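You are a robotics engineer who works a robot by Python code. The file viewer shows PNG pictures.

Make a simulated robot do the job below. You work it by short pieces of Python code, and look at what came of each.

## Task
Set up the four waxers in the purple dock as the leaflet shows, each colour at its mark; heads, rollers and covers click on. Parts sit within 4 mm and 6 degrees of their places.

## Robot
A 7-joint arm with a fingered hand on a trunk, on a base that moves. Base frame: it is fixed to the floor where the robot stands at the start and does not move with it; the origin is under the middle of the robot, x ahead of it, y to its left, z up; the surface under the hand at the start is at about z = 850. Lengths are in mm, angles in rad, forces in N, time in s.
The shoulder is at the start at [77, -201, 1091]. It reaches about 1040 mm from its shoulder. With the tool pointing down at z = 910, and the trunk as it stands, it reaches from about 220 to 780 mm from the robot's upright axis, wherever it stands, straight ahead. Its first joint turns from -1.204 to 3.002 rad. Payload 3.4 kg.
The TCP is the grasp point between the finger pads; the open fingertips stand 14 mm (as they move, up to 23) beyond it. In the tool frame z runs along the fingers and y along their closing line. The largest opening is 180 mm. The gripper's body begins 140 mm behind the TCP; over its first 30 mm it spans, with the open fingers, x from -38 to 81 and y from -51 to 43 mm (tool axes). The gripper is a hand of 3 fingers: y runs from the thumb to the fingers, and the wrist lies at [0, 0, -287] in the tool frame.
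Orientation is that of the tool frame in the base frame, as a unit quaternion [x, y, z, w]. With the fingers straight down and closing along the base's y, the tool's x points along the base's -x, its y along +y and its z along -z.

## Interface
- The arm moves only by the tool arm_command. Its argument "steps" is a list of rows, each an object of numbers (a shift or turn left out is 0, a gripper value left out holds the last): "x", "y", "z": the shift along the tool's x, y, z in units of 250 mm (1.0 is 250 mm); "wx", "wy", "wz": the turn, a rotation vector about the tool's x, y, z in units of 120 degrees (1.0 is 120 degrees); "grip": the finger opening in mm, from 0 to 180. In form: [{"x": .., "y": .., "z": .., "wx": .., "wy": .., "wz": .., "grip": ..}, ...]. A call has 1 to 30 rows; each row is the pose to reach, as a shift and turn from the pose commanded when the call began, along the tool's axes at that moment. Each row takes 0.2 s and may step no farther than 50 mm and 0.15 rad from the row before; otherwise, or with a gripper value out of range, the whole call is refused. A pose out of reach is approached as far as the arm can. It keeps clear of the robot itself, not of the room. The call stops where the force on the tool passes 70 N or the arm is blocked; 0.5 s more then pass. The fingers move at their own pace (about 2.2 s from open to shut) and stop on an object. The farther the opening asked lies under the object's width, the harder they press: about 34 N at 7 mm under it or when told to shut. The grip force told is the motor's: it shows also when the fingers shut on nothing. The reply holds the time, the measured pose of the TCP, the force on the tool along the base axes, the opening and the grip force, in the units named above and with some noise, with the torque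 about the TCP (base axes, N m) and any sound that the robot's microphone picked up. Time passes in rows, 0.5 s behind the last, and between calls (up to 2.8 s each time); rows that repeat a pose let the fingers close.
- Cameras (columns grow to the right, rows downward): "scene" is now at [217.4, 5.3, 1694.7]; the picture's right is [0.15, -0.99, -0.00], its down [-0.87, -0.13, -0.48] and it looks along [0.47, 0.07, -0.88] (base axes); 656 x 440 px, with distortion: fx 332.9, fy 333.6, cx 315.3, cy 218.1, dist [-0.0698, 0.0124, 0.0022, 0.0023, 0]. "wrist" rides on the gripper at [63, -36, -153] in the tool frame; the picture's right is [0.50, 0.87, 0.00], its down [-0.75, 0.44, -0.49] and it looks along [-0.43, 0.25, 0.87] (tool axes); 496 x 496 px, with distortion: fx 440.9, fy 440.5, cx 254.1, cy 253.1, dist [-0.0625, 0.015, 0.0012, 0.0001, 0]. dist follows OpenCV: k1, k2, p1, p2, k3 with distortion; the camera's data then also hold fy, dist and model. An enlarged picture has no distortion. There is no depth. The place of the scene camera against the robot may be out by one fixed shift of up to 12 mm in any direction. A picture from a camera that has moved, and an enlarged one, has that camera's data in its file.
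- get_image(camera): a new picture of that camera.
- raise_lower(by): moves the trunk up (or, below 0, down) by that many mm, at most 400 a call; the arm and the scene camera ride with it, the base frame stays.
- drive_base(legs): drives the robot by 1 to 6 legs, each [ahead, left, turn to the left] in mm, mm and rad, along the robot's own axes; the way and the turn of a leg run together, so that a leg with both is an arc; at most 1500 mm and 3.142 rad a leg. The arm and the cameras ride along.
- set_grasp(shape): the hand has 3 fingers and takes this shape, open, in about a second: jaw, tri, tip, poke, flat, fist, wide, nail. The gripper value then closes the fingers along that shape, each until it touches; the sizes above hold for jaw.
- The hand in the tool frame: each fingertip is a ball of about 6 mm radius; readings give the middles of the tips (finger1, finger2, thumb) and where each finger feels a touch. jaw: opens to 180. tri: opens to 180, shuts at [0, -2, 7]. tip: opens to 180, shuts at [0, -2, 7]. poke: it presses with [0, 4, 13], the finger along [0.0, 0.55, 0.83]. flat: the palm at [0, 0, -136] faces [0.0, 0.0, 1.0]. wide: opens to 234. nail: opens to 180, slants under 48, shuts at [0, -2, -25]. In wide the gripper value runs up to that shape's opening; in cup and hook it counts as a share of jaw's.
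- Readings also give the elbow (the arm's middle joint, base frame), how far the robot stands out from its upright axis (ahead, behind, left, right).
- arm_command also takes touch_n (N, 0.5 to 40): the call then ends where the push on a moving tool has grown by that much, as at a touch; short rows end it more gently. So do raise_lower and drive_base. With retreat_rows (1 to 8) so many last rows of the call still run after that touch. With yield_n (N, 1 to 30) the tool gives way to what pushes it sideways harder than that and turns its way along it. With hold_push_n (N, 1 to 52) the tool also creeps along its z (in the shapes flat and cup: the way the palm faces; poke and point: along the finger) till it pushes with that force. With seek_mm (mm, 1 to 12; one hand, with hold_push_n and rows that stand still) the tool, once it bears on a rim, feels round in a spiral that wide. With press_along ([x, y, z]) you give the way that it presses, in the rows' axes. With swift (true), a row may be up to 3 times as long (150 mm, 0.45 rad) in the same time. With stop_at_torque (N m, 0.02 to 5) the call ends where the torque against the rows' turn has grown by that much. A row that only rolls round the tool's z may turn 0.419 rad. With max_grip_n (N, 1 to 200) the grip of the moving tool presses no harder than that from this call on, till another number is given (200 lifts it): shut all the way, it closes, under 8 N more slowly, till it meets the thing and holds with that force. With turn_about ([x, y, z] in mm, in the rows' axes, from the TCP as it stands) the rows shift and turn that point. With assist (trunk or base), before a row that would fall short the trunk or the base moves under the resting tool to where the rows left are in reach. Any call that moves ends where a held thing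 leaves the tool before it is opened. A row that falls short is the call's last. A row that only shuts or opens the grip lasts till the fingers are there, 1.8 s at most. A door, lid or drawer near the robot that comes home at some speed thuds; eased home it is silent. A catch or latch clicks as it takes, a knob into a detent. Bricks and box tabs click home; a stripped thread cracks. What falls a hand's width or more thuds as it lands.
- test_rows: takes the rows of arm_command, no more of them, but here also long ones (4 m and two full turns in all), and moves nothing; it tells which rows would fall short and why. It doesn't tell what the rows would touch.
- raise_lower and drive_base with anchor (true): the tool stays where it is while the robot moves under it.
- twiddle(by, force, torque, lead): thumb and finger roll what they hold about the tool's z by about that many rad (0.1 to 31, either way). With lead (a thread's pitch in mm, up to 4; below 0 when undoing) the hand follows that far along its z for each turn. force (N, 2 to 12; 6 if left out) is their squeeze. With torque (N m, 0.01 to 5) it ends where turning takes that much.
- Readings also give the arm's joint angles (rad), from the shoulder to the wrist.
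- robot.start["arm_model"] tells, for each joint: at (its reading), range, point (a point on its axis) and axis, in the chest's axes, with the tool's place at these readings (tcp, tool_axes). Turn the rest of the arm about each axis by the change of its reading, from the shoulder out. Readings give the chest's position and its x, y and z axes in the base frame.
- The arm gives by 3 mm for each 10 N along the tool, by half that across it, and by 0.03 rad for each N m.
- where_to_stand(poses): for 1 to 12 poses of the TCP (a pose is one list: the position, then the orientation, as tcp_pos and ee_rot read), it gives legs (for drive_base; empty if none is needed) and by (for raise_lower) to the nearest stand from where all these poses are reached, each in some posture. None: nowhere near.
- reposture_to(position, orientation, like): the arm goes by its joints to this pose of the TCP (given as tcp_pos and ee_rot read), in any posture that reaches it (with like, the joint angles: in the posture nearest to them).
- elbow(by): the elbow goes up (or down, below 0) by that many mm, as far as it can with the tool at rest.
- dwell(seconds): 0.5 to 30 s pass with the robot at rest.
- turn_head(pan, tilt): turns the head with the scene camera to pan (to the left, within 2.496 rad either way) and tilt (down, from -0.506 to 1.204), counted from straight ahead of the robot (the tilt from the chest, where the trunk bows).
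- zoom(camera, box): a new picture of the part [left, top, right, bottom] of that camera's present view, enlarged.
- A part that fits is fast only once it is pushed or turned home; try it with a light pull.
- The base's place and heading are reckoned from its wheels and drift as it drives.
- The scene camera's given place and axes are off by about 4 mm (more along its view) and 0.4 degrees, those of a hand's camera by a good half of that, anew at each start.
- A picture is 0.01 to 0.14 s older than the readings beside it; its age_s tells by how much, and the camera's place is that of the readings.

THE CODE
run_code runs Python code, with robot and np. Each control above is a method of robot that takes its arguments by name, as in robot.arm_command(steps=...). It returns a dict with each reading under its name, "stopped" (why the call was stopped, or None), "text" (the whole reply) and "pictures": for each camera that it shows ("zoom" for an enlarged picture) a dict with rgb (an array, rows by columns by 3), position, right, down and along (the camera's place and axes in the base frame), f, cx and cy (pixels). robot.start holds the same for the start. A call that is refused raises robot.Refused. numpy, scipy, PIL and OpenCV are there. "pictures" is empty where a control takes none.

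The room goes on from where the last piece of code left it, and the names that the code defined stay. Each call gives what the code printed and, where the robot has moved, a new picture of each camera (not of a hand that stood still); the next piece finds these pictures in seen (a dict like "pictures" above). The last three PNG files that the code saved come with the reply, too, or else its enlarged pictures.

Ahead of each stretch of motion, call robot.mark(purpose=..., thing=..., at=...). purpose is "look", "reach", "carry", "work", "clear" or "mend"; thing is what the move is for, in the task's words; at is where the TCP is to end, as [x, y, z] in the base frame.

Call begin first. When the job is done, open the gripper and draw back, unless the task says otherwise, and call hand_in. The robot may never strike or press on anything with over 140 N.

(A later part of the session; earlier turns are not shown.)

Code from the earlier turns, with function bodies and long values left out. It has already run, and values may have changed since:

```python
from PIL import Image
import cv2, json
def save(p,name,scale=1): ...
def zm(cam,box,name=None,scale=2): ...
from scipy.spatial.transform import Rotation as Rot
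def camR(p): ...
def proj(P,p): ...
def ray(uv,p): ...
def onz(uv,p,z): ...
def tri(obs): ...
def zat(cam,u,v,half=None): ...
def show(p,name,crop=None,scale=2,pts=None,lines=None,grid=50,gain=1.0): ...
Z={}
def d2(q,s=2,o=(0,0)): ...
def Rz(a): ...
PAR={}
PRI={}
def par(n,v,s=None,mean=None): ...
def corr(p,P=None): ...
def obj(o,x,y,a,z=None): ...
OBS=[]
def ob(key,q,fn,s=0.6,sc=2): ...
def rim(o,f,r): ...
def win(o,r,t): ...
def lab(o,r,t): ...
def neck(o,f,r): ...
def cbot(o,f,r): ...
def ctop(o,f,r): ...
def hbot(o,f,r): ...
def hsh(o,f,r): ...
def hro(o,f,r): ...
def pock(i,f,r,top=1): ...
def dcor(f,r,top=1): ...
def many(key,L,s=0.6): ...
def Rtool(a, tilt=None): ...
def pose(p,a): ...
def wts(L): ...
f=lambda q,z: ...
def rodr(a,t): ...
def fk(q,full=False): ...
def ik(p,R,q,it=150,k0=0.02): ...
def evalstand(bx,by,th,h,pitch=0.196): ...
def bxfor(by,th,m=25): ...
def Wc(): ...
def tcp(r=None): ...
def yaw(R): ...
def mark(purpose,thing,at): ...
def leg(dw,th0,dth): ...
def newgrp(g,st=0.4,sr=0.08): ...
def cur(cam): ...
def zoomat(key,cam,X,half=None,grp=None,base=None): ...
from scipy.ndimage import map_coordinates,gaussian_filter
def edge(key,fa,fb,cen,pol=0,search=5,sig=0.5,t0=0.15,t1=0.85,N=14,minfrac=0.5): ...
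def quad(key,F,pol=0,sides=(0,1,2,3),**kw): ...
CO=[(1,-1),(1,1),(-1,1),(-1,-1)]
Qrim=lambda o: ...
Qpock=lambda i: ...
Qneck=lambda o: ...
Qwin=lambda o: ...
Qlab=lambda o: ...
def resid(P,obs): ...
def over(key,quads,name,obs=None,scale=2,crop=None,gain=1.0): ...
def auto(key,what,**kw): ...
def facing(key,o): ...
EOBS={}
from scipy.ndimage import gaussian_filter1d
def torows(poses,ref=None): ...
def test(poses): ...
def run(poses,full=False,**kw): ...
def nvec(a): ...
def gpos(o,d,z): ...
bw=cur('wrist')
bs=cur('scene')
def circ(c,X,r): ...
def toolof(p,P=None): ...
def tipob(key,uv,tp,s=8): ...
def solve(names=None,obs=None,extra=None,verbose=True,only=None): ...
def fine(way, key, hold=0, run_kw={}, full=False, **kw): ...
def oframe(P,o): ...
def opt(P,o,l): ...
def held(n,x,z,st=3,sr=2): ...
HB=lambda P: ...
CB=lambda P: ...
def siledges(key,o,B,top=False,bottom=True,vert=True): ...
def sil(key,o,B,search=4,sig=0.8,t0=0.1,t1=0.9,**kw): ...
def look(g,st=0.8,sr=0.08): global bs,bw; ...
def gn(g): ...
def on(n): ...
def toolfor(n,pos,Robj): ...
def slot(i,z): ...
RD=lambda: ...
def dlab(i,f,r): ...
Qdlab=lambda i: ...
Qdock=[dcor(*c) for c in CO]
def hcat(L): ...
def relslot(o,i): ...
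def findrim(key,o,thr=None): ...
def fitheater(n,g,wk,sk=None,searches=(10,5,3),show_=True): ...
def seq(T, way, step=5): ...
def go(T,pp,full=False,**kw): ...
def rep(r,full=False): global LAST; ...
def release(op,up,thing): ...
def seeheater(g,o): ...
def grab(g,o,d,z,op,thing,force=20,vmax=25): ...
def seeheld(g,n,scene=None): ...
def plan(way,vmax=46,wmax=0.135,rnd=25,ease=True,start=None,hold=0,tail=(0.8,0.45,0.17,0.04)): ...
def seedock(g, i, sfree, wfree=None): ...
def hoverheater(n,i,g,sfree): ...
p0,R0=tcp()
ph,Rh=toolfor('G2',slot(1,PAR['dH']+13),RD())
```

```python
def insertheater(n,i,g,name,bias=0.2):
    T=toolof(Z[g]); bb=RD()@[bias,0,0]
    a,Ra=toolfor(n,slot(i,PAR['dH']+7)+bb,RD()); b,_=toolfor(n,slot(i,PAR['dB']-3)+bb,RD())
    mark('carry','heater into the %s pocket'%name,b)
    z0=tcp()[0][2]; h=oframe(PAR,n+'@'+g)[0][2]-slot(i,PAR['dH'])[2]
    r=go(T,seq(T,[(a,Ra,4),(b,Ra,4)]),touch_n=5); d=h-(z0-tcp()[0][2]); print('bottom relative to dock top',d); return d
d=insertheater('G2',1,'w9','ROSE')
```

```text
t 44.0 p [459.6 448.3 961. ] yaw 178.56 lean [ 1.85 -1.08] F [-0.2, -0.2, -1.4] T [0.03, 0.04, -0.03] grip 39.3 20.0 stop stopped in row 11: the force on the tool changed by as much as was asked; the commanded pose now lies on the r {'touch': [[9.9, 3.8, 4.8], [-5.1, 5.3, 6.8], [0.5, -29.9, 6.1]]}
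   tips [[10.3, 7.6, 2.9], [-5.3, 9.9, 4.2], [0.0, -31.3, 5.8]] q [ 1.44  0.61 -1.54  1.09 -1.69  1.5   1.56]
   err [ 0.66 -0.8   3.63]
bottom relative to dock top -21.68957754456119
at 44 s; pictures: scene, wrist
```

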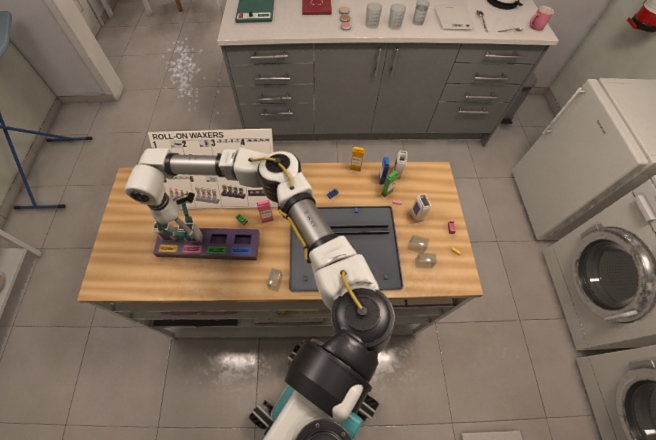

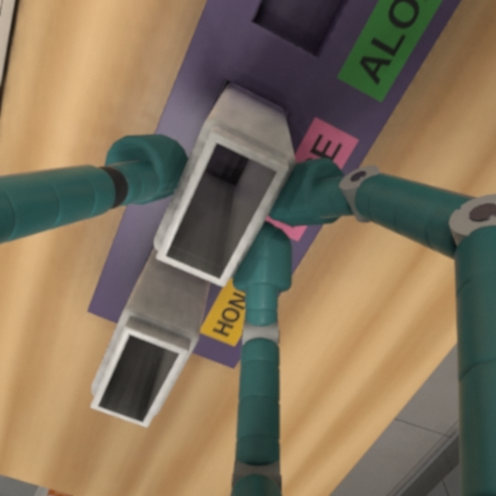

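```python
p0,R0=tcp()
release(66,50,'heater in the ROSE pocket')
g=gpos('H3',8.5,1010); mark('reach','heater at the right of the tray',gpos('H3',8.5,949))
r=run(plan([(p0+[0,0,45],None,66),(p0+[0,-40,72],Rtool(178),66),(g+[-8,35,18],PAR['H3_a'],72),(g,None,72)],rnd=35))
print([PAR[n] for n in on('H3')]); seeheater('w10','H3')
```

```text
t 45.6 p [459.6 448.4 961.4] yaw 178.72 lean [ 1.85 -1.07] F [-0.1, -0.2, 0.0] T [0.01, 0.04, -0.02] grip 66.8 0.1 stop  {'mean force': [0.14, -0.35, -0.15]}
   tips [[34.2, 20.2, 7.8], [-33.5, 19.4, 7.7], [-0.6, -41.6, 7.2]] q [ 1.44  0.61 -1.54  1.09 -1.69  1.5   1.56]
t 51.3 p [ 631.5 -340.3 1007.4] yaw 108.64 lean [0.09 0.13] F [-0.1, -0.9, -0.5] T [-0.01, -0.02, 0.01] grip 71.5 0.0 stop  
   tips [[36.6, 21.7, 7.5], [-36.9, 21.5, 7.4], [0.2, -42.7, 8.0]] q [ 1.47  2.29 -1.66  1.47 -1.49  1.41  1.46]
   err [-5.01 -1.18 -2.6 ] [ 0.13 -0.09 -0.57]
[639.3059985190625, -347.1465122179705, 109.21626476563065]
cam-derived tcp [ 632.13 -341.02 1006.38] yaw 108.70 lean [ 0.02 -0.04] minus reading [ 0.63 -0.72 -1.02]
n 16 rms 0.53 bad []
H3_x=639.57(0.80) H3_y=-347.85(0.83) H3_a=109.38(0.16) gw10_tx=-0.02(0.77) gw10_ty=0.05(0.77) gw10_tz=0.77(0.28)
at 51 s; pictures: scene, wrist, a.png
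```

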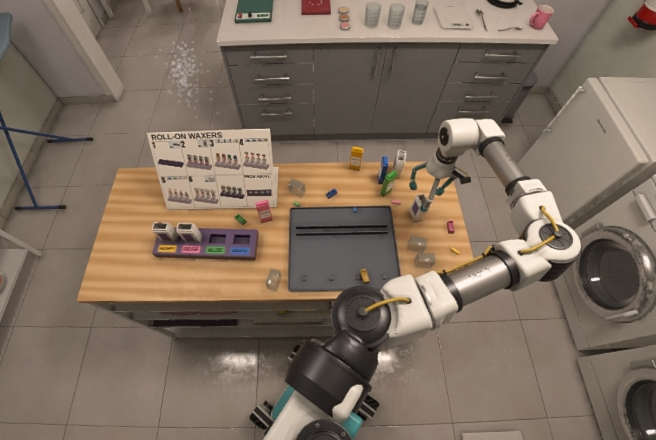

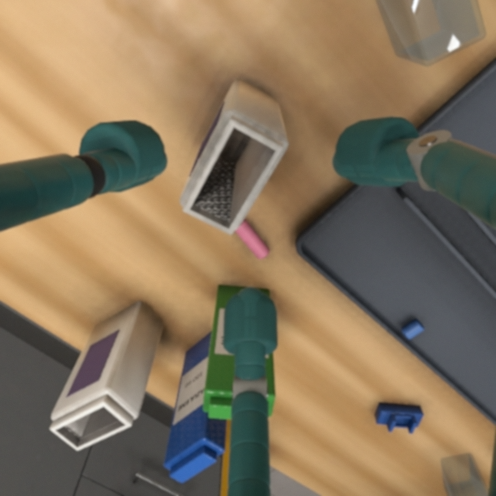

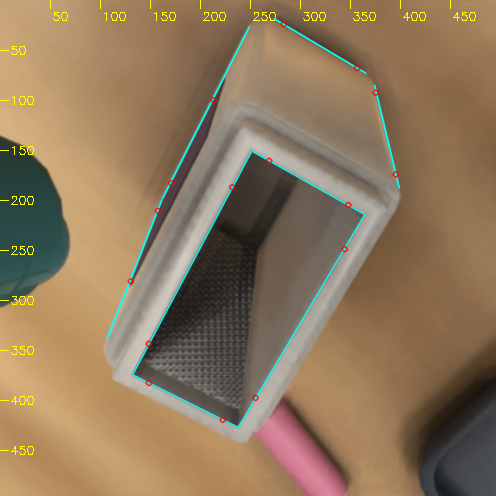

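```python
for k,X in dict(hb=(712,-33,862),rb=(646,-128,860),H4=(830,-282,930)).items(): zoomat('w10_'+k,'wrist',X,45 if k!='H4' else 90,'w10',bw)
newgrp('S10',1.5,0.1)
for k,X in dict(dockL=(470,470,920),dockR=(480,290,884),rose=(584,230,900),mid=(690,20,870),c2=(350,150,880)).items(): zoomat('S10_'+k,'scene',X,None,'S10',bs)
def grab(g,o,d,z,op,thing,force=20,vmax=25,nrow=6):
    T=toolof(Z[g]); q=gpos(o,d,z); a=PAR[o+'_a']
    mark('reach',thing,q)
    pp=plan([(np.r_[q[:2],T[0][2]-18],a,op),(q,None,op)],start=T,vmax=vmax,rnd=10)
    r=go(T,pp)
    if r['stopped']: return r
    return rep(robot.arm_command(steps=[{'grip':0}]*nrow,max_grip_n=force))
r=grab('w10','H3',8.5,949,66,'heater at the right of the tray')
held('G3',-7,-95.5); PAR['G3_ry']=-2.5; o=seeheld('w11','G3')
```

```text
t 52.8 p [ 636.6 -337.6  948.5] yaw 109.45 lean [0.04 0.47] F [0.2, -0.1, -0.2] T [0.0, 0.0, 0.0] grip 65.3 0.0 stop  
   tips [[33.5, 20.1, 6.7], [-34.0, 19.8, 8.3], [0.0, -38.6, 8.1]] q [ 1.53  2.25 -1.8   1.42 -1.49  1.3   1.44]
   err [ 0.58  0.86 -0.95]
t 55.0 p [ 636.7 -337.5  948.1] yaw 109.45 lean [0.02 0.58] F [-0.3, -0.5, 0.3] T [0.0, 0.0, 0.01] grip 35.9 20.6 stop  {'mean force': [-0.07, 0.02, 0.14], 'touch': [[5.0, 8.5, 4.2], [-5.6, 8.8, 5.0], [0.2, -24.6, 6.6]]}
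   tips [[5.6, 11.6, 3.4], [-5.4, 12.3, 2.6], [1.6, -28.4, 7.4]] q [ 1.53  2.25 -1.8   1.42 -1.49  1.3   1.44]
cam-derived tcp [ 637.25 -337.1   948.04] yaw 109.47 lean [-0.03  0.48] minus reading [ 0.55  0.4  -0.06]
n 16 rms 0.94 bad []
G3_x=-3.85(0.19) G3_y=0.42(0.15) G3_z=-94.54(0.22) G3_a=-0.79(0.14) G3_rx=-0.05(0.08) G3_ry=-3.30(0.10)
at 55 s; pictures: scene, wrist, a.png
```

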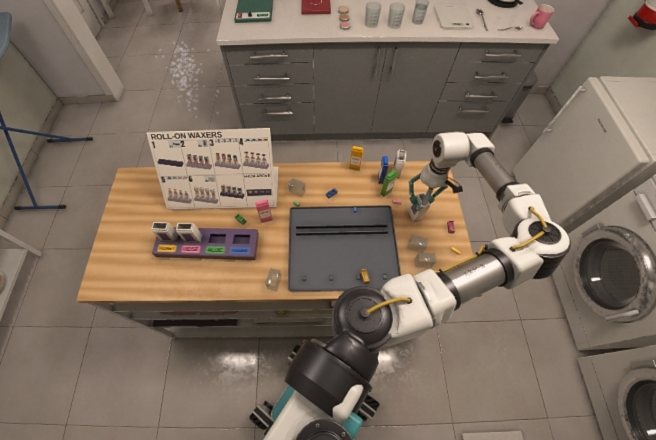

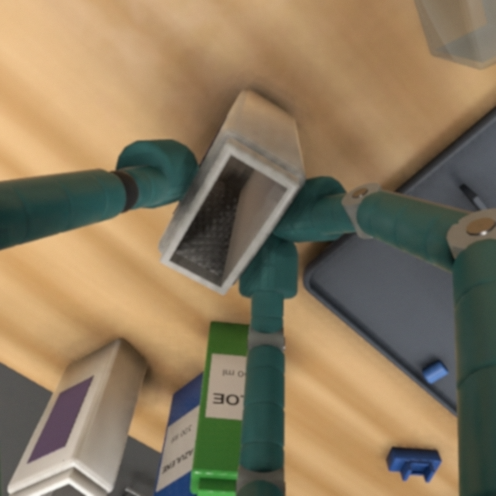

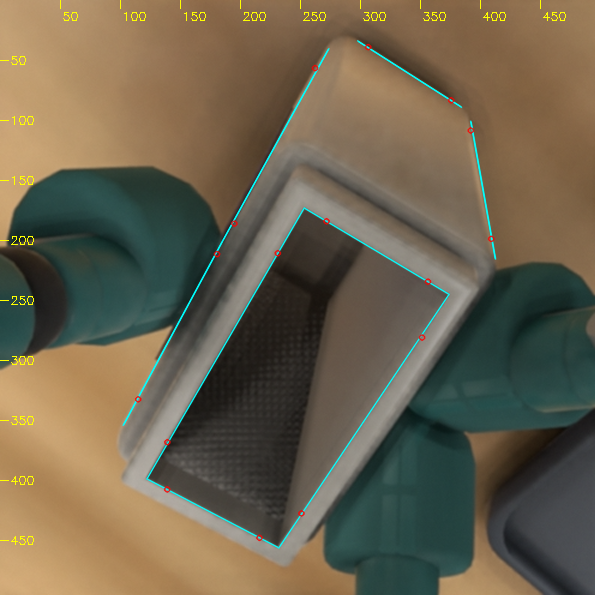

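```python
PAR['G3_x']=-6.8; PAR['G3_ry']=-3.0
p0,R0=tcp(); ph,Rh=toolfor('G3',slot(2,PAR['dH']+13),RD())
mark('carry','heater to the ALOE pocket of the purple dock',ph-[0,0,35])
r=run(plan([(p0+[0,0,45],None),(p0+[-20,35,76],None),([480,130,1025],Rtool(170)),(ph+[0,-35,26],Rh),(ph,Rh)],rnd=35))
hoverheater('G3',2,'w12',[3])
```

```text
t 60.5 p [462.6 358.7 994.8] yaw 183.24 lean [2.83 0.32] F [0.0, 0.3, -1.2] T [0.02, 0.04, -0.03] grip 37.4 19.9 stop  {'touch': [[5.0, 6.2, 5.9], [-6.1, 5.6, 6.0], [-0.4, -28.1, 7.1]]}
   tips [[4.8, 10.0, 3.7], [-6.0, 9.5, 3.5], [-0.4, -31.1, 6.9]] q [ 1.47  0.87 -1.51  1.48 -1.7   1.54  1.6 ]
   err [-3.04 -0.42  0.41] [0.2  0.17 0.03]
cam-derived tcp [464.3  358.67 993.89] yaw 183.19 lean [3.07 0.18] minus reading [ 1.7  -0.03 -0.91]
n 56 rms 0.47 bad [(0, 'w12_D', [3.6, 0.0])]
gw12_tx=-0.67(0.35) gw12_ty=-0.13(0.34) gw12_tz=-0.61(0.30) gw12_rx=0.00(0.07) gw12_ry=0.03(0.08) gw12_rz=-0.00(0.06)
n 22 rms 0.28 bad []
G3_x=-7.19(0.15) G3_y=0.08(0.12) G3_z=-94.59(0.19) G3_a=-0.87(0.13) G3_rx=-0.18(0.07) G3_ry=-3.11(0.09)
rel to pocket top: pos [ 1.67  0.03 11.89] rot [-0.19 -0.07 -0.11]
at 61 s; pictures: scene, wrist, a.png, b.png
```

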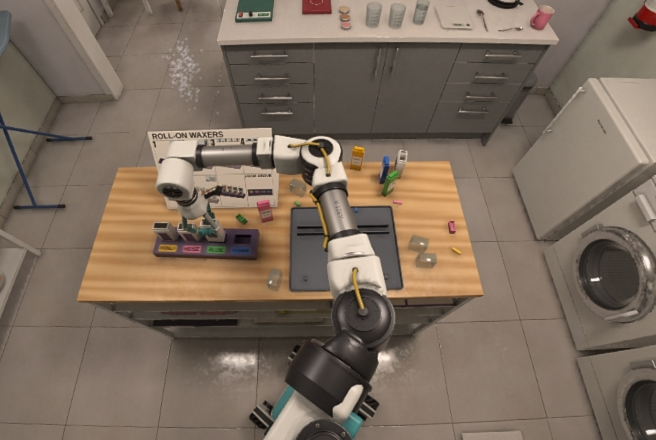

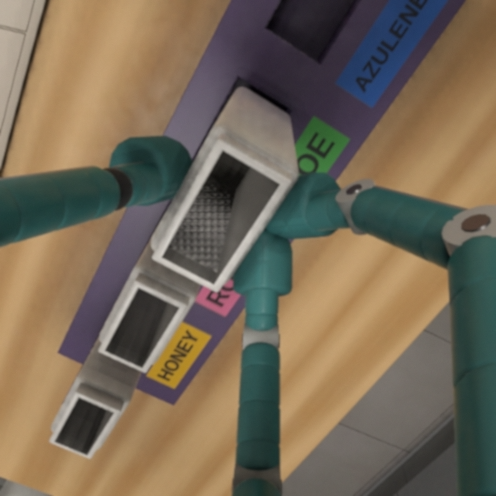

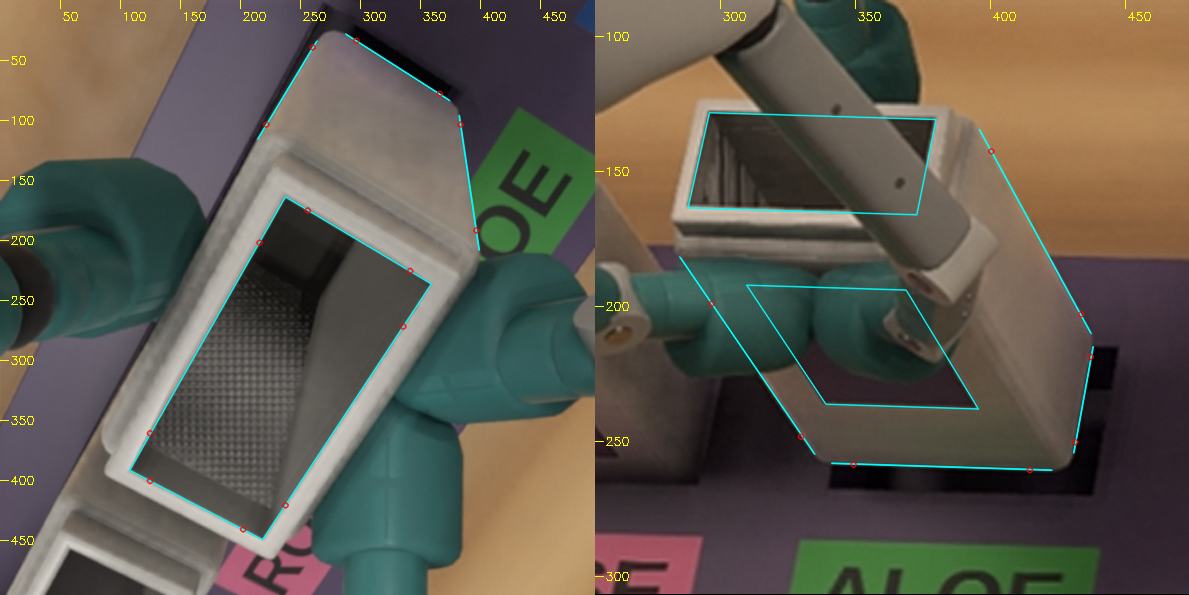

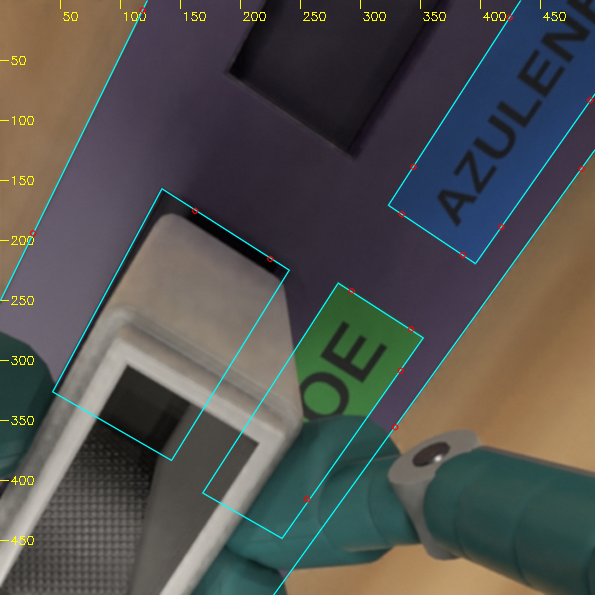

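```python
d=insertheater('G3',2,'w12','ALOE')
if d<-20:
    p0,R0=tcp()
    release(66,50,'heater in the ALOE pocket')
    PAR['H4_a']+=180
    for k in list(EOBS):
        if 'far' in k: EOBS.pop(k)
    OBS[:]=[o for o in OBS if 'far' not in o[0]]
    g=gpos('H4',8.5,1012); mark('reach','heater behind the cartridges',gpos('H4',8.5,949))
    r=run(plan([(p0+[0,0,45],None,66),(p0+[10,-35,78],Rtool(186),66),(g+[-25,40,28],PAR['H4_a'],68),(g,None,68)],rnd=35))
    print([PAR[n] for n in on('H4')]); seeheater('w13','H4')
```

```text
t 63.6 p [465.8 359.3 959.3] yaw 183.34 lean [ 2.85 -0.32] F [0.4, 0.4, -0.9] T [-0.02, 0.03, 0.01] grip 37.3 20.2 stop stopped in row 11: the force on the tool changed by as much as was asked; the commanded pose now lies on the r {'touch': [[5.7, 5.4, 5.9], [-5.4, 5.1, 6.2], [-0.1, -29.2, 6.5]]}
   tips [[4.5, 9.0, 3.1], [-6.0, 9.5, 3.5], [-0.4, -31.1, 6.9]] q [ 1.42  0.86 -1.52  1.45 -1.72  1.5   1.59]
   err [1.85 0.22 2.06]
bottom relative to dock top -23.610140768128304
t 65.3 p [464.8 358.7 959.4] yaw 183.34 lean [ 2.85 -0.32] F [0.5, 0.1, 0.9] T [-0.02, 0.02, 0.02] grip 66.8 0.0 stop  {'mean force': [-0.17, -0.15, 0.1]}
   tips [[34.1, 19.9, 6.5], [-34.0, 19.4, 6.9], [-0.4, -38.3, 7.4]] q [ 1.42  0.86 -1.52  1.45 -1.72  1.5   1.59]
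t 69.9 p [ 831.7 -291.4 1011.2] yaw 261.62 lean [0.24 0.1 ] F [-0.1, -0.4, 0.2] T [0.02, 0.04, 0.0] grip 67.8 0.0 stop  
   tips [[34.1, 19.9, 6.5], [-35.3, 19.9, 7.2], [-0.6, -41.0, 6.9]] q [ 1.41  1.66 -1.59  0.51 -1.4   1.48 -1.52]
   err [ 3.16 -0.64 -0.8 ] [ 0.1  -0.24 -0.01]
[829.7771430639318, -282.35405245164134, 261.63742068799286]
cam-derived tcp [ 835.28 -291.91 1010.78] yaw 261.47 lean [0.32 0.09] minus reading [ 3.58 -0.51 -0.42]
n 16 rms 0.5 bad []
H4_x=832.12(0.82) H4_y=-281.00(0.81) H4_a=261.37(0.15) gw13_tx=-0.16(0.78) gw13_ty=-0.09(0.78) gw13_tz=-0.09(0.28)
at 70 s; pictures: scene, wrist, a.png
```

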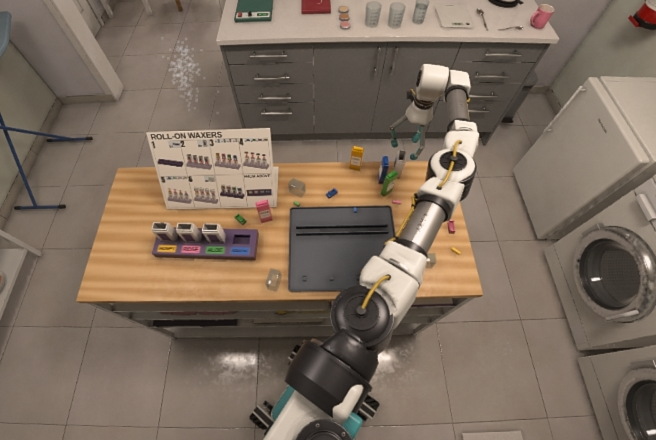

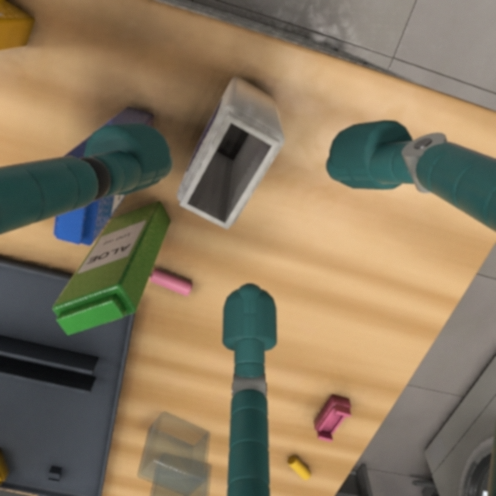

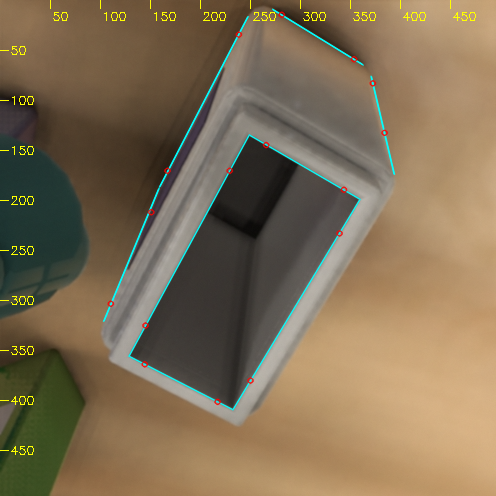

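```python
for k,X,h in (('rp',(688,-283,858),41),('hp',(594,-476,862),41),('ry',(505,-485,858),41),('Cg',(732,-240,930),75)): zoomat('w13_'+k,'wrist',X,h,'w13',bw)
r=grab('w13','H4',8.5,949,64,'heater behind the cartridges')
held('G4',-5,-95); PAR['G4_ry']=-3; o=seeheld('w14','G4')
```

```text
t 71.4 p [ 828.5 -289.3  949.2] yaw 261.62 lean [-0.23  0.02] F [-0.3, 0.4, -0.5] T [-0.01, -0.01, 0.01] grip 63.3 0.0 stop  
   tips [[32.7, 19.3, 8.6], [-34.1, 18.9, 7.0], [-0.1, -38.8, 8.0]] q [ 1.28  1.63 -1.84  0.51 -1.06  1.31 -1.55]
   err [ 1.03 -0.35 -0.3 ]
t 73.8 p [ 829.3 -290.5  948. ] yaw 261.62 lean [-0.23  0.02] F [0.3, -0.2, -0.4] T [0.01, 0.02, -0.01] grip 38.8 20.3 stop  {'mean force': [0.06, 0.09, -0.07], 'touch': [[4.8, 5.4, 6.1], [-6.7, 5.1, 6.3], [-0.1, -28.8, 7.1]]}
   tips [[5.6, 9.9, 3.8], [-7.4, 9.3, 3.1], [0.0, -31.4, 7.3]] q [ 1.28  1.63 -1.84  0.51 -1.06  1.31 -1.55]
cam-derived tcp [ 828.96 -289.94  948.02] yaw 261.63 lean [-0.09 -0.04] minus reading [-0.34  0.56  0.02]
findrim: area ratio 4.505110588835321
n 10 rms 0.95 bad [(5, 'w14_G', [3.1, 0.0])]
G4_x=-3.60(0.21) G4_y=-2.41(0.31) G4_z=-120.88(2.11) G4_a=-1.61(0.26) G4_rx=2.12(0.24) G4_ry=-2.71(0.23)
at 74 s; pictures: scene, wrist, a.png
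```

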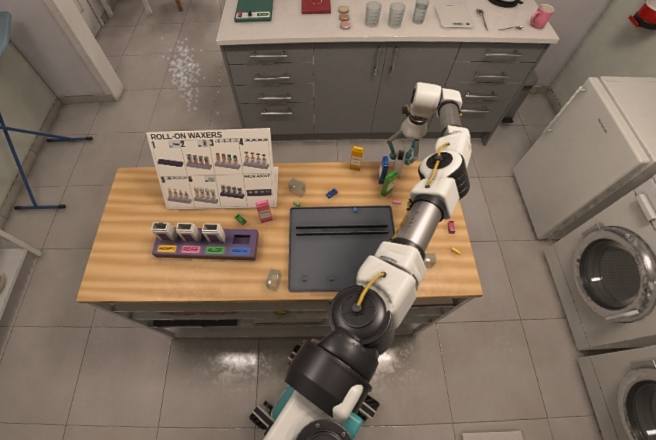

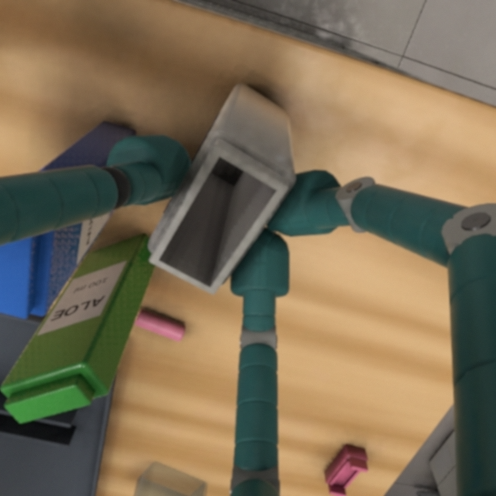

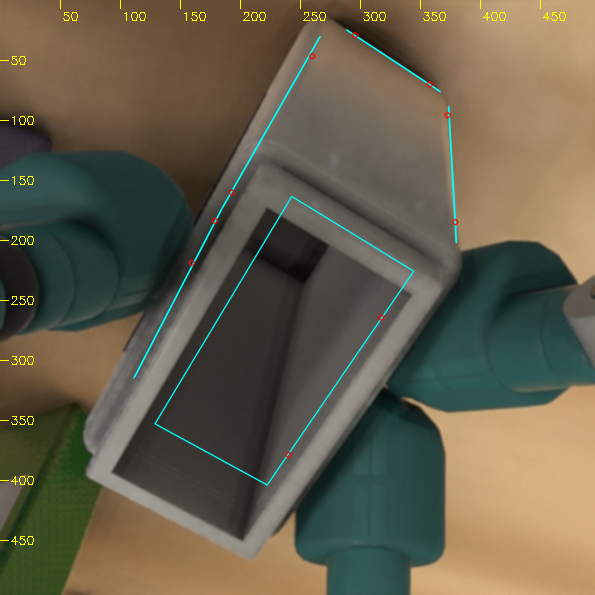

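```python
def findrim(key,o,F=None):
    p=Z[key]; c=corr(p); F=Qrim(o) if F is None else F; uv=proj([f(PAR) for f in F],c); cen=uv.mean(0)
    g=gaussian_filter(np.asarray(p['rgb']).astype(float).mean(2),1.0)
    m2=np.zeros(g.shape,np.uint8); cv2.fillPoly(m2,[np.round(cen+(uv-cen)*0.5).astype(np.int32)],1)
    A=cv2.getPerspectiveTransform(uv.astype(np.float32),np.float32(CO)); best=None
    for t in range(40,200,4):
        n,lb=cv2.connectedComponents((g<t).astype(np.uint8),connectivity=4)
        if not ((m2>0)&(lb>0)).any(): continue
        l=np.bincount(lb[(m2>0)&(lb>0)]).argmax()
        cnt=max(cv2.findContours((lb==l).astype(np.uint8),cv2.RETR_EXTERNAL,cv2.CHAIN_APPROX_NONE)[0],key=len)[:,0,:].astype(float)
        q=cv2.perspectiveTransform(cnt[None].astype(np.float32),A)[0]
        pts=np.array([cnt[np.argmax(q@np.array(cc))] for cc in CO]); d=pts-uv; sc=np.abs(d-d.mean(0)).mean()
        if best is None or sc<best[0]: best=(sc,pts)
    if best[0]>8: print('findrim poor',best[0])
    return [(key,pt,f,2.0) for pt,f in zip(best[1],F)]
held('G4',-7,-95); PAR['G4_ry']=-3; o=fitheater('G4','w14','w14_G')
ok=abs(PAR['G4_z']+95)<3 and abs(PAR['G4_ry'])<5
if ok:
    p0,R0=tcp(); ph,Rh=toolfor('G4',slot(3,PAR['dH']+14),RD())
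    mark('carry','heater to the AZULENE pocket of the purple dock',ph-[0,0,35])
    r=run(plan([(p0+[-2,-3,60],None),(p0+[-8,-5,158],None),([690,-130,1108],Rtool(240)),([475,130,1050],Rtool(192)),(ph+[0,-25,28],Rh),(ph,Rh)],rnd=35))
    hoverheater('G4',3,'w15',[])
```

```text
n 16 rms 0.61 bad []
G4_x=-8.56(0.15) G4_y=1.29(0.15) G4_z=-94.51(0.21) G4_a=-1.37(0.13) G4_rx=1.53(0.08) G4_ry=-2.52(0.08)
t 78.7 p [463.3 274.3 996.2] yaw 184.11 lean [2.14 1.46] F [0.3, -0.6, -1.0] T [-0.02, 0.02, 0.02] grip 38.2 20.1 stop  {'touch': [[5.4, 4.5, 6.4], [-8.7, 4.0, 6.0], [0.0, -29.9, 7.3]]}
   tips [[6.6, 8.5, 3.7], [-9.1, 8.2, 3.9], [0.0, -31.4, 7.3]] q [ 1.45  1.11 -1.5   1.74 -1.68  1.51  1.61]
   err [-5.13  3.04  0.83] [-0.25  0.27  0.34]
cam-derived tcp [466.   274.37 996.28] yaw 184.08 lean [2.3  1.55] minus reading [2.7  0.07 0.08]
n 38 rms 0.7 bad [(6, 'w15_D', [-3.8, 0.0]), (7, 'w15_D', [-3.3, 0.0])]
gw15_tx=-1.86(0.39) gw15_ty=-0.54(0.35) gw15_tz=-0.73(0.32) gw15_rx=-0.02(0.07) gw15_ry=0.05(0.08) gw15_rz=0.07(0.07)
n 24 rms 1.51 bad [(13, 'w15_G', [3.1, 0.0]), (14, 'w15_G', [6.3, 0.0]), (18, 'Sw15', [4.1, 0.0]), (19, 'Sw15', [3.5, 0.0])]
G4_x=-9.44(0.16) G4_y=2.24(0.14) G4_z=-94.70(0.22) G4_a=-2.27(0.15) G4_rx=2.26(0.07) G4_ry=-2.40(0.09)
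rel to pocket top: pos [ 3.77 -1.53 13.96] rot [ 0.91 -0.02 -0.53]
at 79 s; pictures: scene, wrist, a.png, b.png
```

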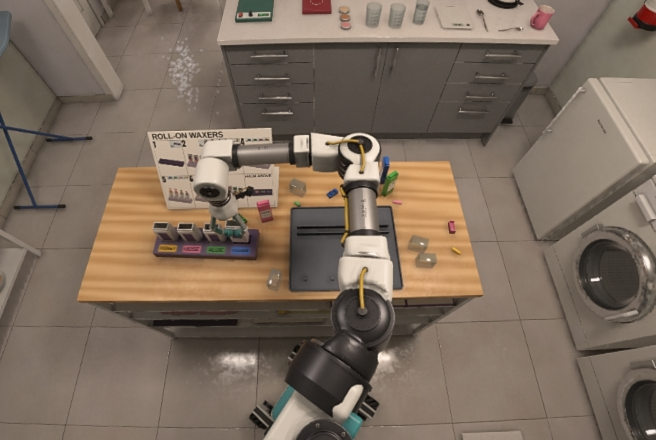

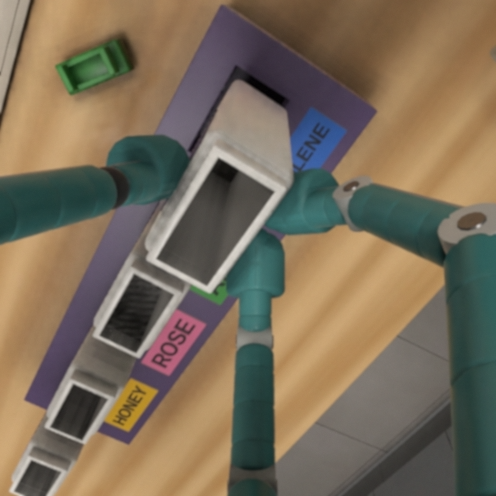

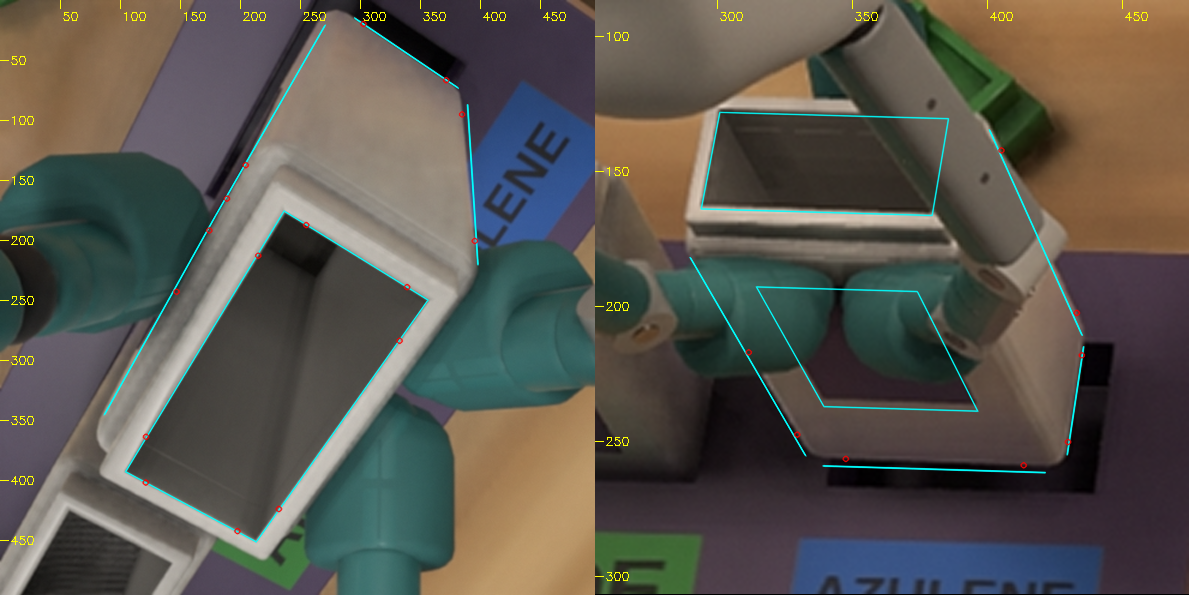

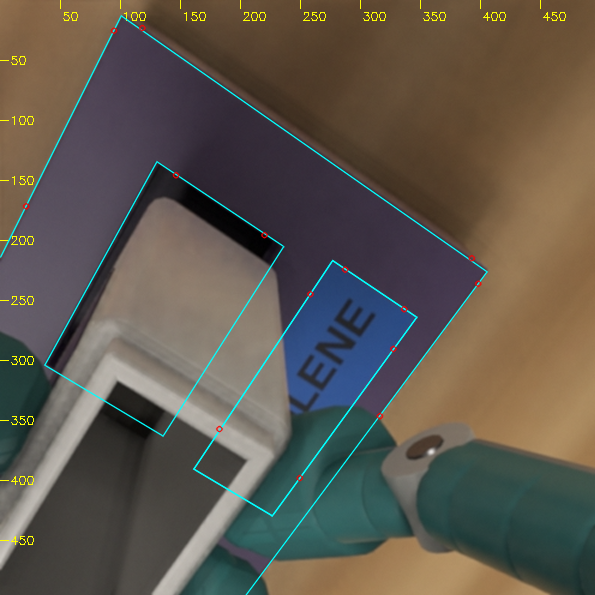

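```python
ow=[o for j,o in enumerate(EOBS['w15_D']) if j not in (6,7)]
zoomat('w15_E','wrist',slot(1,35)+RD()@[25,0,0],80,'w15',bw)
ow+=quad('w15_E',Qdlab(1),0,search=5)+quad('w15_E',Qdlab(0),0,search=5)
solve(gn('w15')+gn('Sw15'),ow+EOBS['Sw15'],only=('gw15',)); EOBS['w15_D']=ow
o='G4@w15'
for s in (6,4,3):
    E=siledges('w15_G',o,HB); p,R=oframe(PAR,o)
    loc=lambda f:R.T@(f(PAR)-p)
    E=[e for e in E if not (loc(e[0])[0]<-10 and loc(e[1])[0]<-10)]
    ob_=quad('w15_G',Qrim(o),1,search=4)+sum([edge('w15_G',a,b,lambda P:opt(P,o,[0,0,50]),0,search=s,sig=0.8) for a,b in E],[])+sil('Sw15',o,HB,search=s,sig=0.7)+quad('Sw15',Qrim(o),1,search=3)+quad('Sw15',Qwin(o),1,search=3,sides=(0,))
    for k in on('G4'): PRI[k]=(PAR[k],3)
    solve(on('G4'),ob_,verbose=s==3)
relslot(o,3)
u,v=proj(opt(PAR,o,[0,0,50]),corr(Z['Sw15']))[0]
Image.fromarray(hcat([over('w15_G',[Qrim(o)]+E,None,ob_,scale=1.2),over('Sw15',[Qwin(o),Qrim(o)]+siledges('Sw15',o,HB),None,ob_,scale=2.7,crop=(u-110,v-110,u+110,v+110))])).save('a.png')
```

```text
n 50 rms 0.77 bad [(17, 'w15_E', [-3.8, 0.0]), (25, 'w15_E', [4.9, 0.0])]
gw15_tx=-1.87(0.38) gw15_ty=-0.98(0.22) gw15_tz=-0.24(0.27) gw15_rx=0.01(0.05) gw15_ry=0.05(0.08) gw15_rz=-0.04(0.02)
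n 28 rms 0.63 bad [(19, 'Sw15', [-3.4, 0.0])]
G4_x=-11.14(0.18) G4_y=2.23(0.12) G4_z=-94.72(0.16) G4_a=-2.59(0.13) G4_rx=2.25(0.07) G4_ry=-1.51(0.10)
rel to pocket top: pos [ 1.98 -1.35 14.54] rot [ 0.83  0.87 -0.97]
at 79 s; pictures: a.png
```

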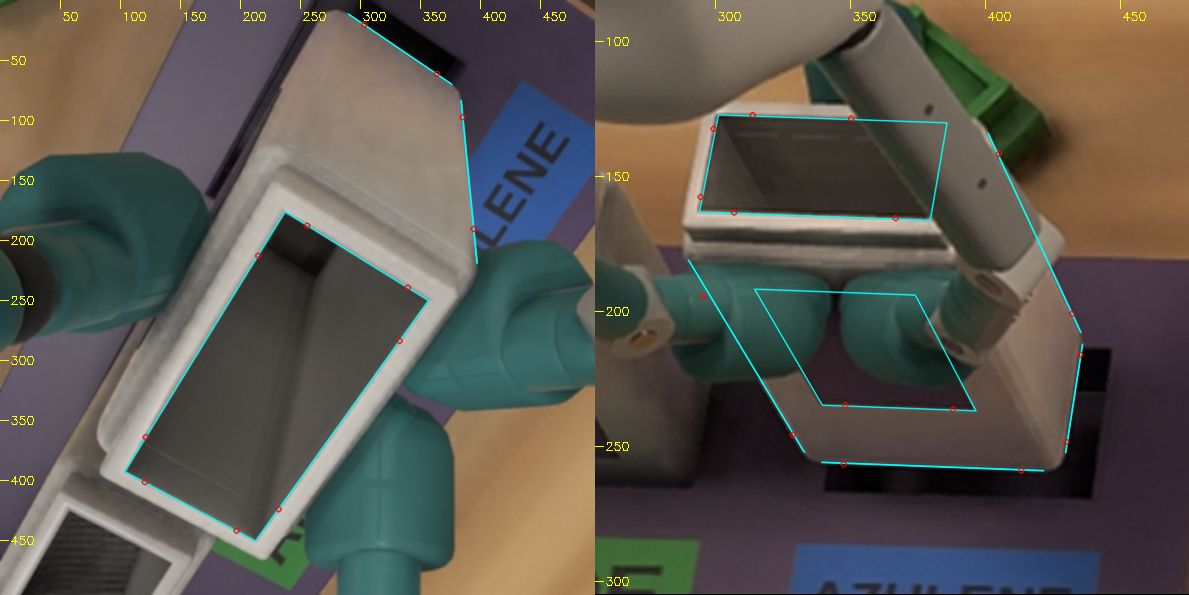

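```python
d=insertheater('G4',3,'w15','AZULENE',bias=0)
c=corr(Z['w3_H2']); zs=np.arange(0,60,0.5)
uv=proj([opt(PAR,'H2',[PAR['hTi']/2,-PAR['hWi']/2,z]) for z in zs],c); e=np.linalg.norm(uv-d2((352,372),1.5),axis=1); print('floor z',zs[e.argmin()],e.min())
L=[]
for z in (5,10,15):
    q=proj([opt(PAR,'H2',[f*PAR['hTi']/2,r_*PAR['hWi']/2,z]) for f,r_ in CO],c); L+=[(q[3],q[0])]
show(Z['w3_H2'],'a.png',crop=(130,120,330,320),scale=3,lines=L,gain=2.2)
```

```text
t 82.0 p [468.3 271.6 960.4] yaw 184.59 lean [1.37 2.32] F [-1.1, -0.5, -1.5] T [-0.03, 0.04, 0.0] grip 38.1 20.4 stop stopped in row 12: the force on the tool changed by as much as was asked; the commanded pose now lies on the r {'touch': [[6.2, 5.3, 7.3], [-8.6, 3.8, 6.2], [-0.4, -30.1, 6.9]]}
   tips [[6.6, 8.5, 3.7], [-9.1, 8.2, 3.9], [0.0, -31.4, 7.3]] q [ 1.38  1.12 -1.51  1.72 -1.71  1.43  1.57]
   err [1.45 0.11 4.2 ]
bottom relative to dock top -21.25723162817758
floor z 3.5 1.1309326842175367
at 82 s; pictures: scene, wrist, a.png
```

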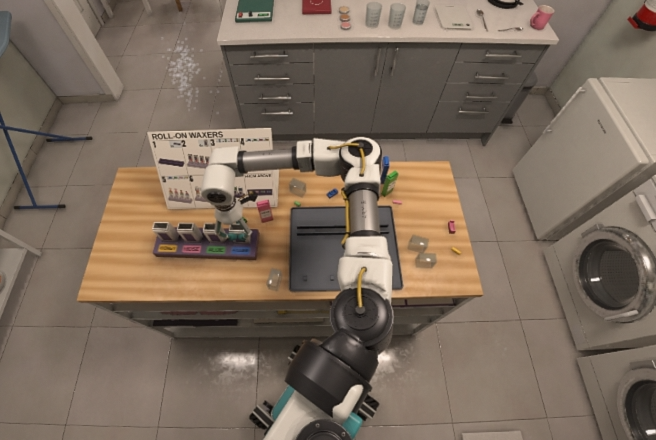

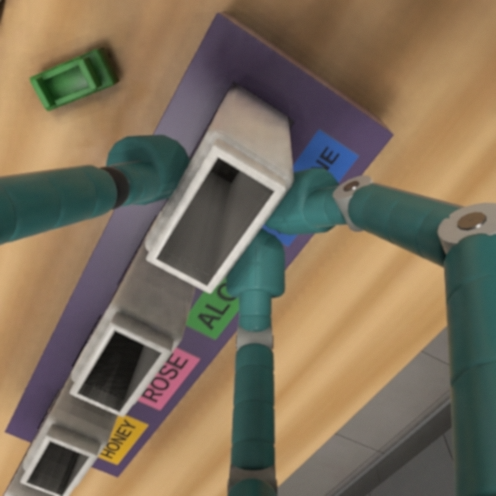

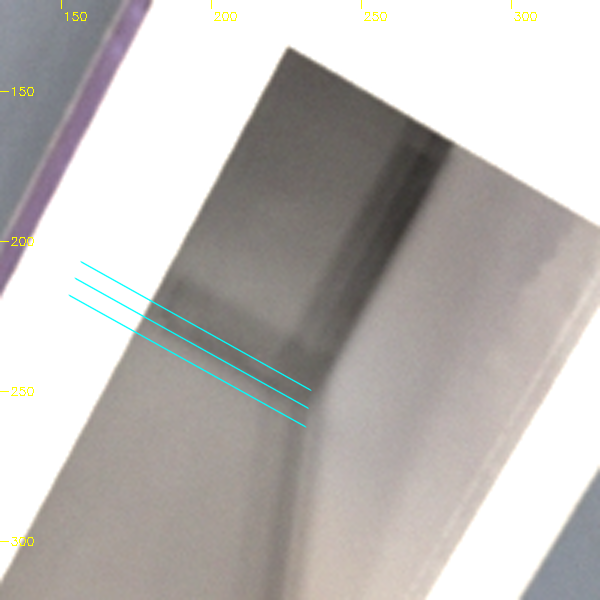

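```python
p0,R0=tcp()
release(66,50,'heater in the AZULENE pocket')
g=gpos('Cp',5.5,1015); mark('reach','pink ROSE cartridge',gpos('Cp',5.5,965.5))
r=run(plan([(p0+[0,0,45],None,66),(p0+[20,-12,64],Rtool(188),60),(g+[-10,5,7],PAR['Cp_a'],54),(g,None,54)],rnd=30))
look('w16'); zoomat('w16_C','wrist',opt(PAR,'Cp',[0,0,95]),80,'w16',bw)
over('w16_C',[Qneck('Cp')]+siledges('w16_C','Cp',CB,top=True),'a.png',scale=2)
```

```text
t 83.6 p [467.9 271.9 960. ] yaw 184.59 lean [1.37 2.32] F [0.1, 0.4, 0.7] T [0.03, 0.0, -0.01] grip 66.8 0.0 stop  {'mean force': [-0.1, -0.12, 0.18]}
   tips [[32.6, 19.0, 6.5], [-32.1, 18.3, 6.8], [-0.5, -41.7, 7.2]] q [ 1.38  1.12 -1.51  1.72 -1.71  1.43  1.58]
t 85.6 p [ 578.   201.7 1013.7] yaw 200.78 lean [-0.22  0.29] F [0.2, 0.7, -0.1] T [0.01, -0.01, -0.01] grip 54.4 0.1 stop  
   tips [[29.9, 17.0, 7.1], [-28.9, 17.0, 6.8], [0.1, -33.7, 7.8]] q [ 1.42  1.28 -1.44  1.55 -1.61  1.55  0.95]
   err [ 0.73 -0.91 -1.3 ] [ 0.29  0.22 -0.03]
cam-derived tcp [ 578.    201.93 1013.42] yaw 200.91 lean [-0.11  0.26] minus reading [-0.    0.23 -0.28]
at 86 s; pictures: scene, wrist, a.png
```

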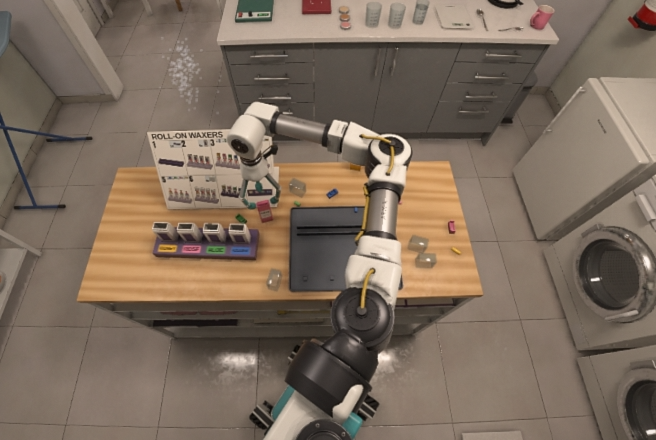

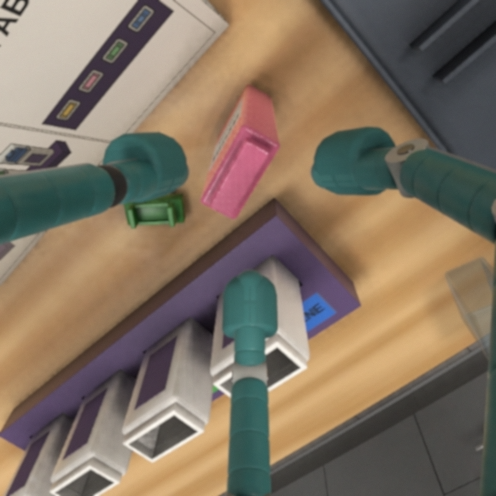

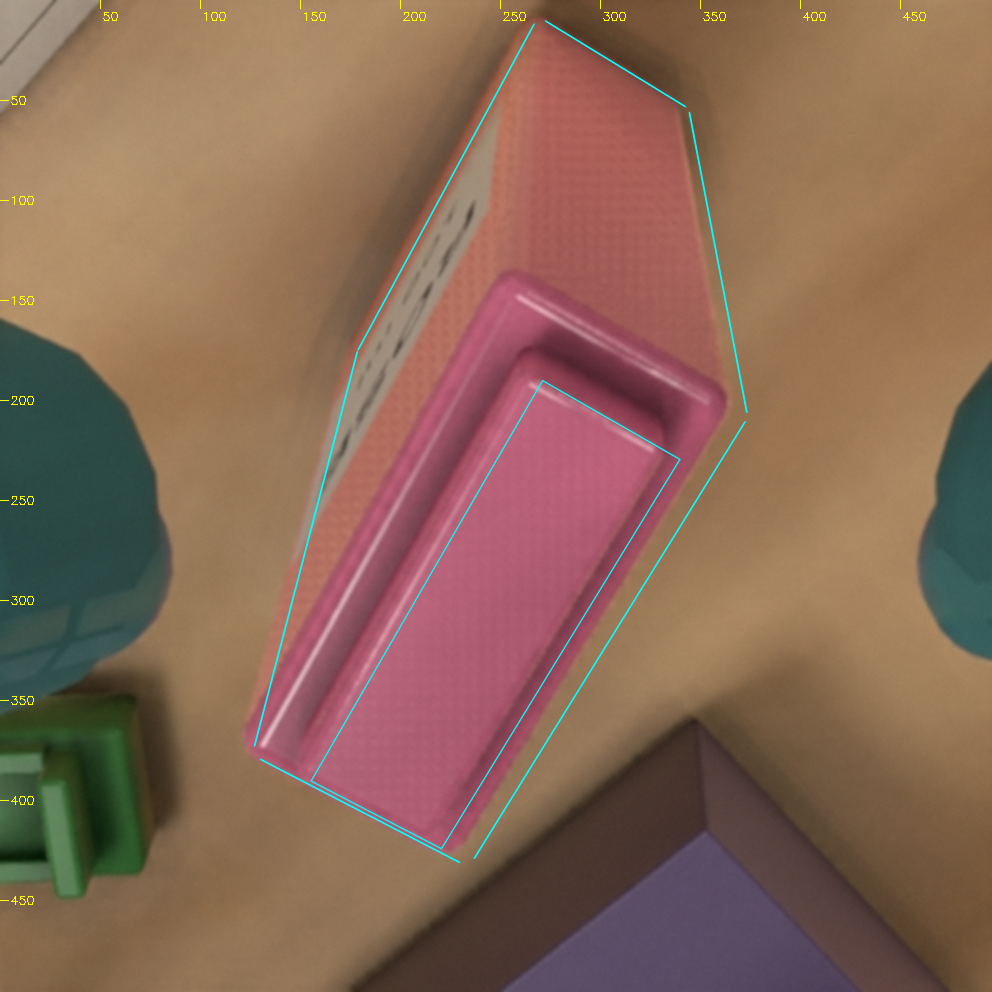

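```python
zoomat('w16_hg','wrist',(577,290,862),41,'w16',bw)
newgrp('S16',1.5,0.1)
zoomat('S16_L','scene',slot(0,80)+[0,-45,0],None,'S16',bs); zoomat('S16_R','scene',slot(3,80)+[0,45,0],None,'S16',bs)
for i in range(4):
    s=slot(i,0); obj('K%d'%i,s[0],s[1],PAR['D_a'],PAR['dB']); PRI['K%d_x'%i]=(s[0],1.5);PRI['K%d_y'%i]=(s[1],1.5);PRI['K%d_a'%i]=(PAR['D_a'],1.5)
def Kobs(key,ks,s=3):
    return sum([quad(key,Qrim('K%d'%i),1,search=s)+quad(key,Qwin('K%d'%i),1,search=s) for i in ks],[])
def Lobs(key,s=3): return sum([quad(key,Qdlab(j),0,search=s) for j in range(4)],[])
o=Lobs('S16_L',5)+Lobs('S16_R',5); solve(gn('S16'),o,verbose=False)
for s in (4,2.5):
    o=Lobs('S16_L')+Lobs('S16_R')+Kobs('S16_L',(0,1,2),s)+Kobs('S16_R',(1,2,3),s)
    solve(gn('S16')+sum([on('K%d'%i) for i in range(4)],[]),o,verbose=s<3,only=('K',))
EOBS['S16']=o
for i in range(4): print(i,RD().T@(oframe(PAR,'K%d'%i)[0]-slot(i,PAR['dB'])))
PAR['cR']=2; PRI['cR']=(2,0.3)
PAR['Cp_x']+=0.8
for s in (9,5,3):
    o=sil('w16_C','Cp',CB,search=s,top=True)
    solve(['Cp_x','Cp_y','Cp_a'],o,verbose=s==3)
Image.fromarray(hcat([over('w16_C',[Qneck('Cp')]+siledges('w16_C','Cp',CB,top=True),None,o,scale=1.5),over('S16_R',[Qrim('K%d'%i) for i in range(4)]+[Qwin('K%d'%i) for i in range(4)],None,scale=1.6,crop=(0,50,520,400))])).save('a.png')
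```

```text
n 148 rms 0.2 bad []
K0_x=470.09(0.62) K0_y=531.52(0.79) K0_z=13.16(1.36) K0_a=182.35(0.33) K1_x=473.53(0.61) K1_y=446.01(0.65) K1_z=13.34(1.33) K1_a=182.88(0.24) K2_x=477.92(0.62) K2_y=359.05(0.55) K2_z=13.18(1.36) K2_a=182.25(0.24) K3_x=481.82(0.70) K3_y=273.46(0.49) K3_z=13.48(1.51) K3_a=182.39(0.34)
0 [ 0.   -0.32  0.52]
1 [ 0.19 -0.78  0.69]
2 [-0.52  0.26  0.53]
3 [-0.79 -0.11  0.83]
n 12 rms 1.26 bad [(0, 'w16_C', [-3.1, 0.0])]
Cp_x=583.48(0.09) Cp_y=205.03(0.11) Cp_a=200.67(0.25)
at 86 s; pictures: a.png
```

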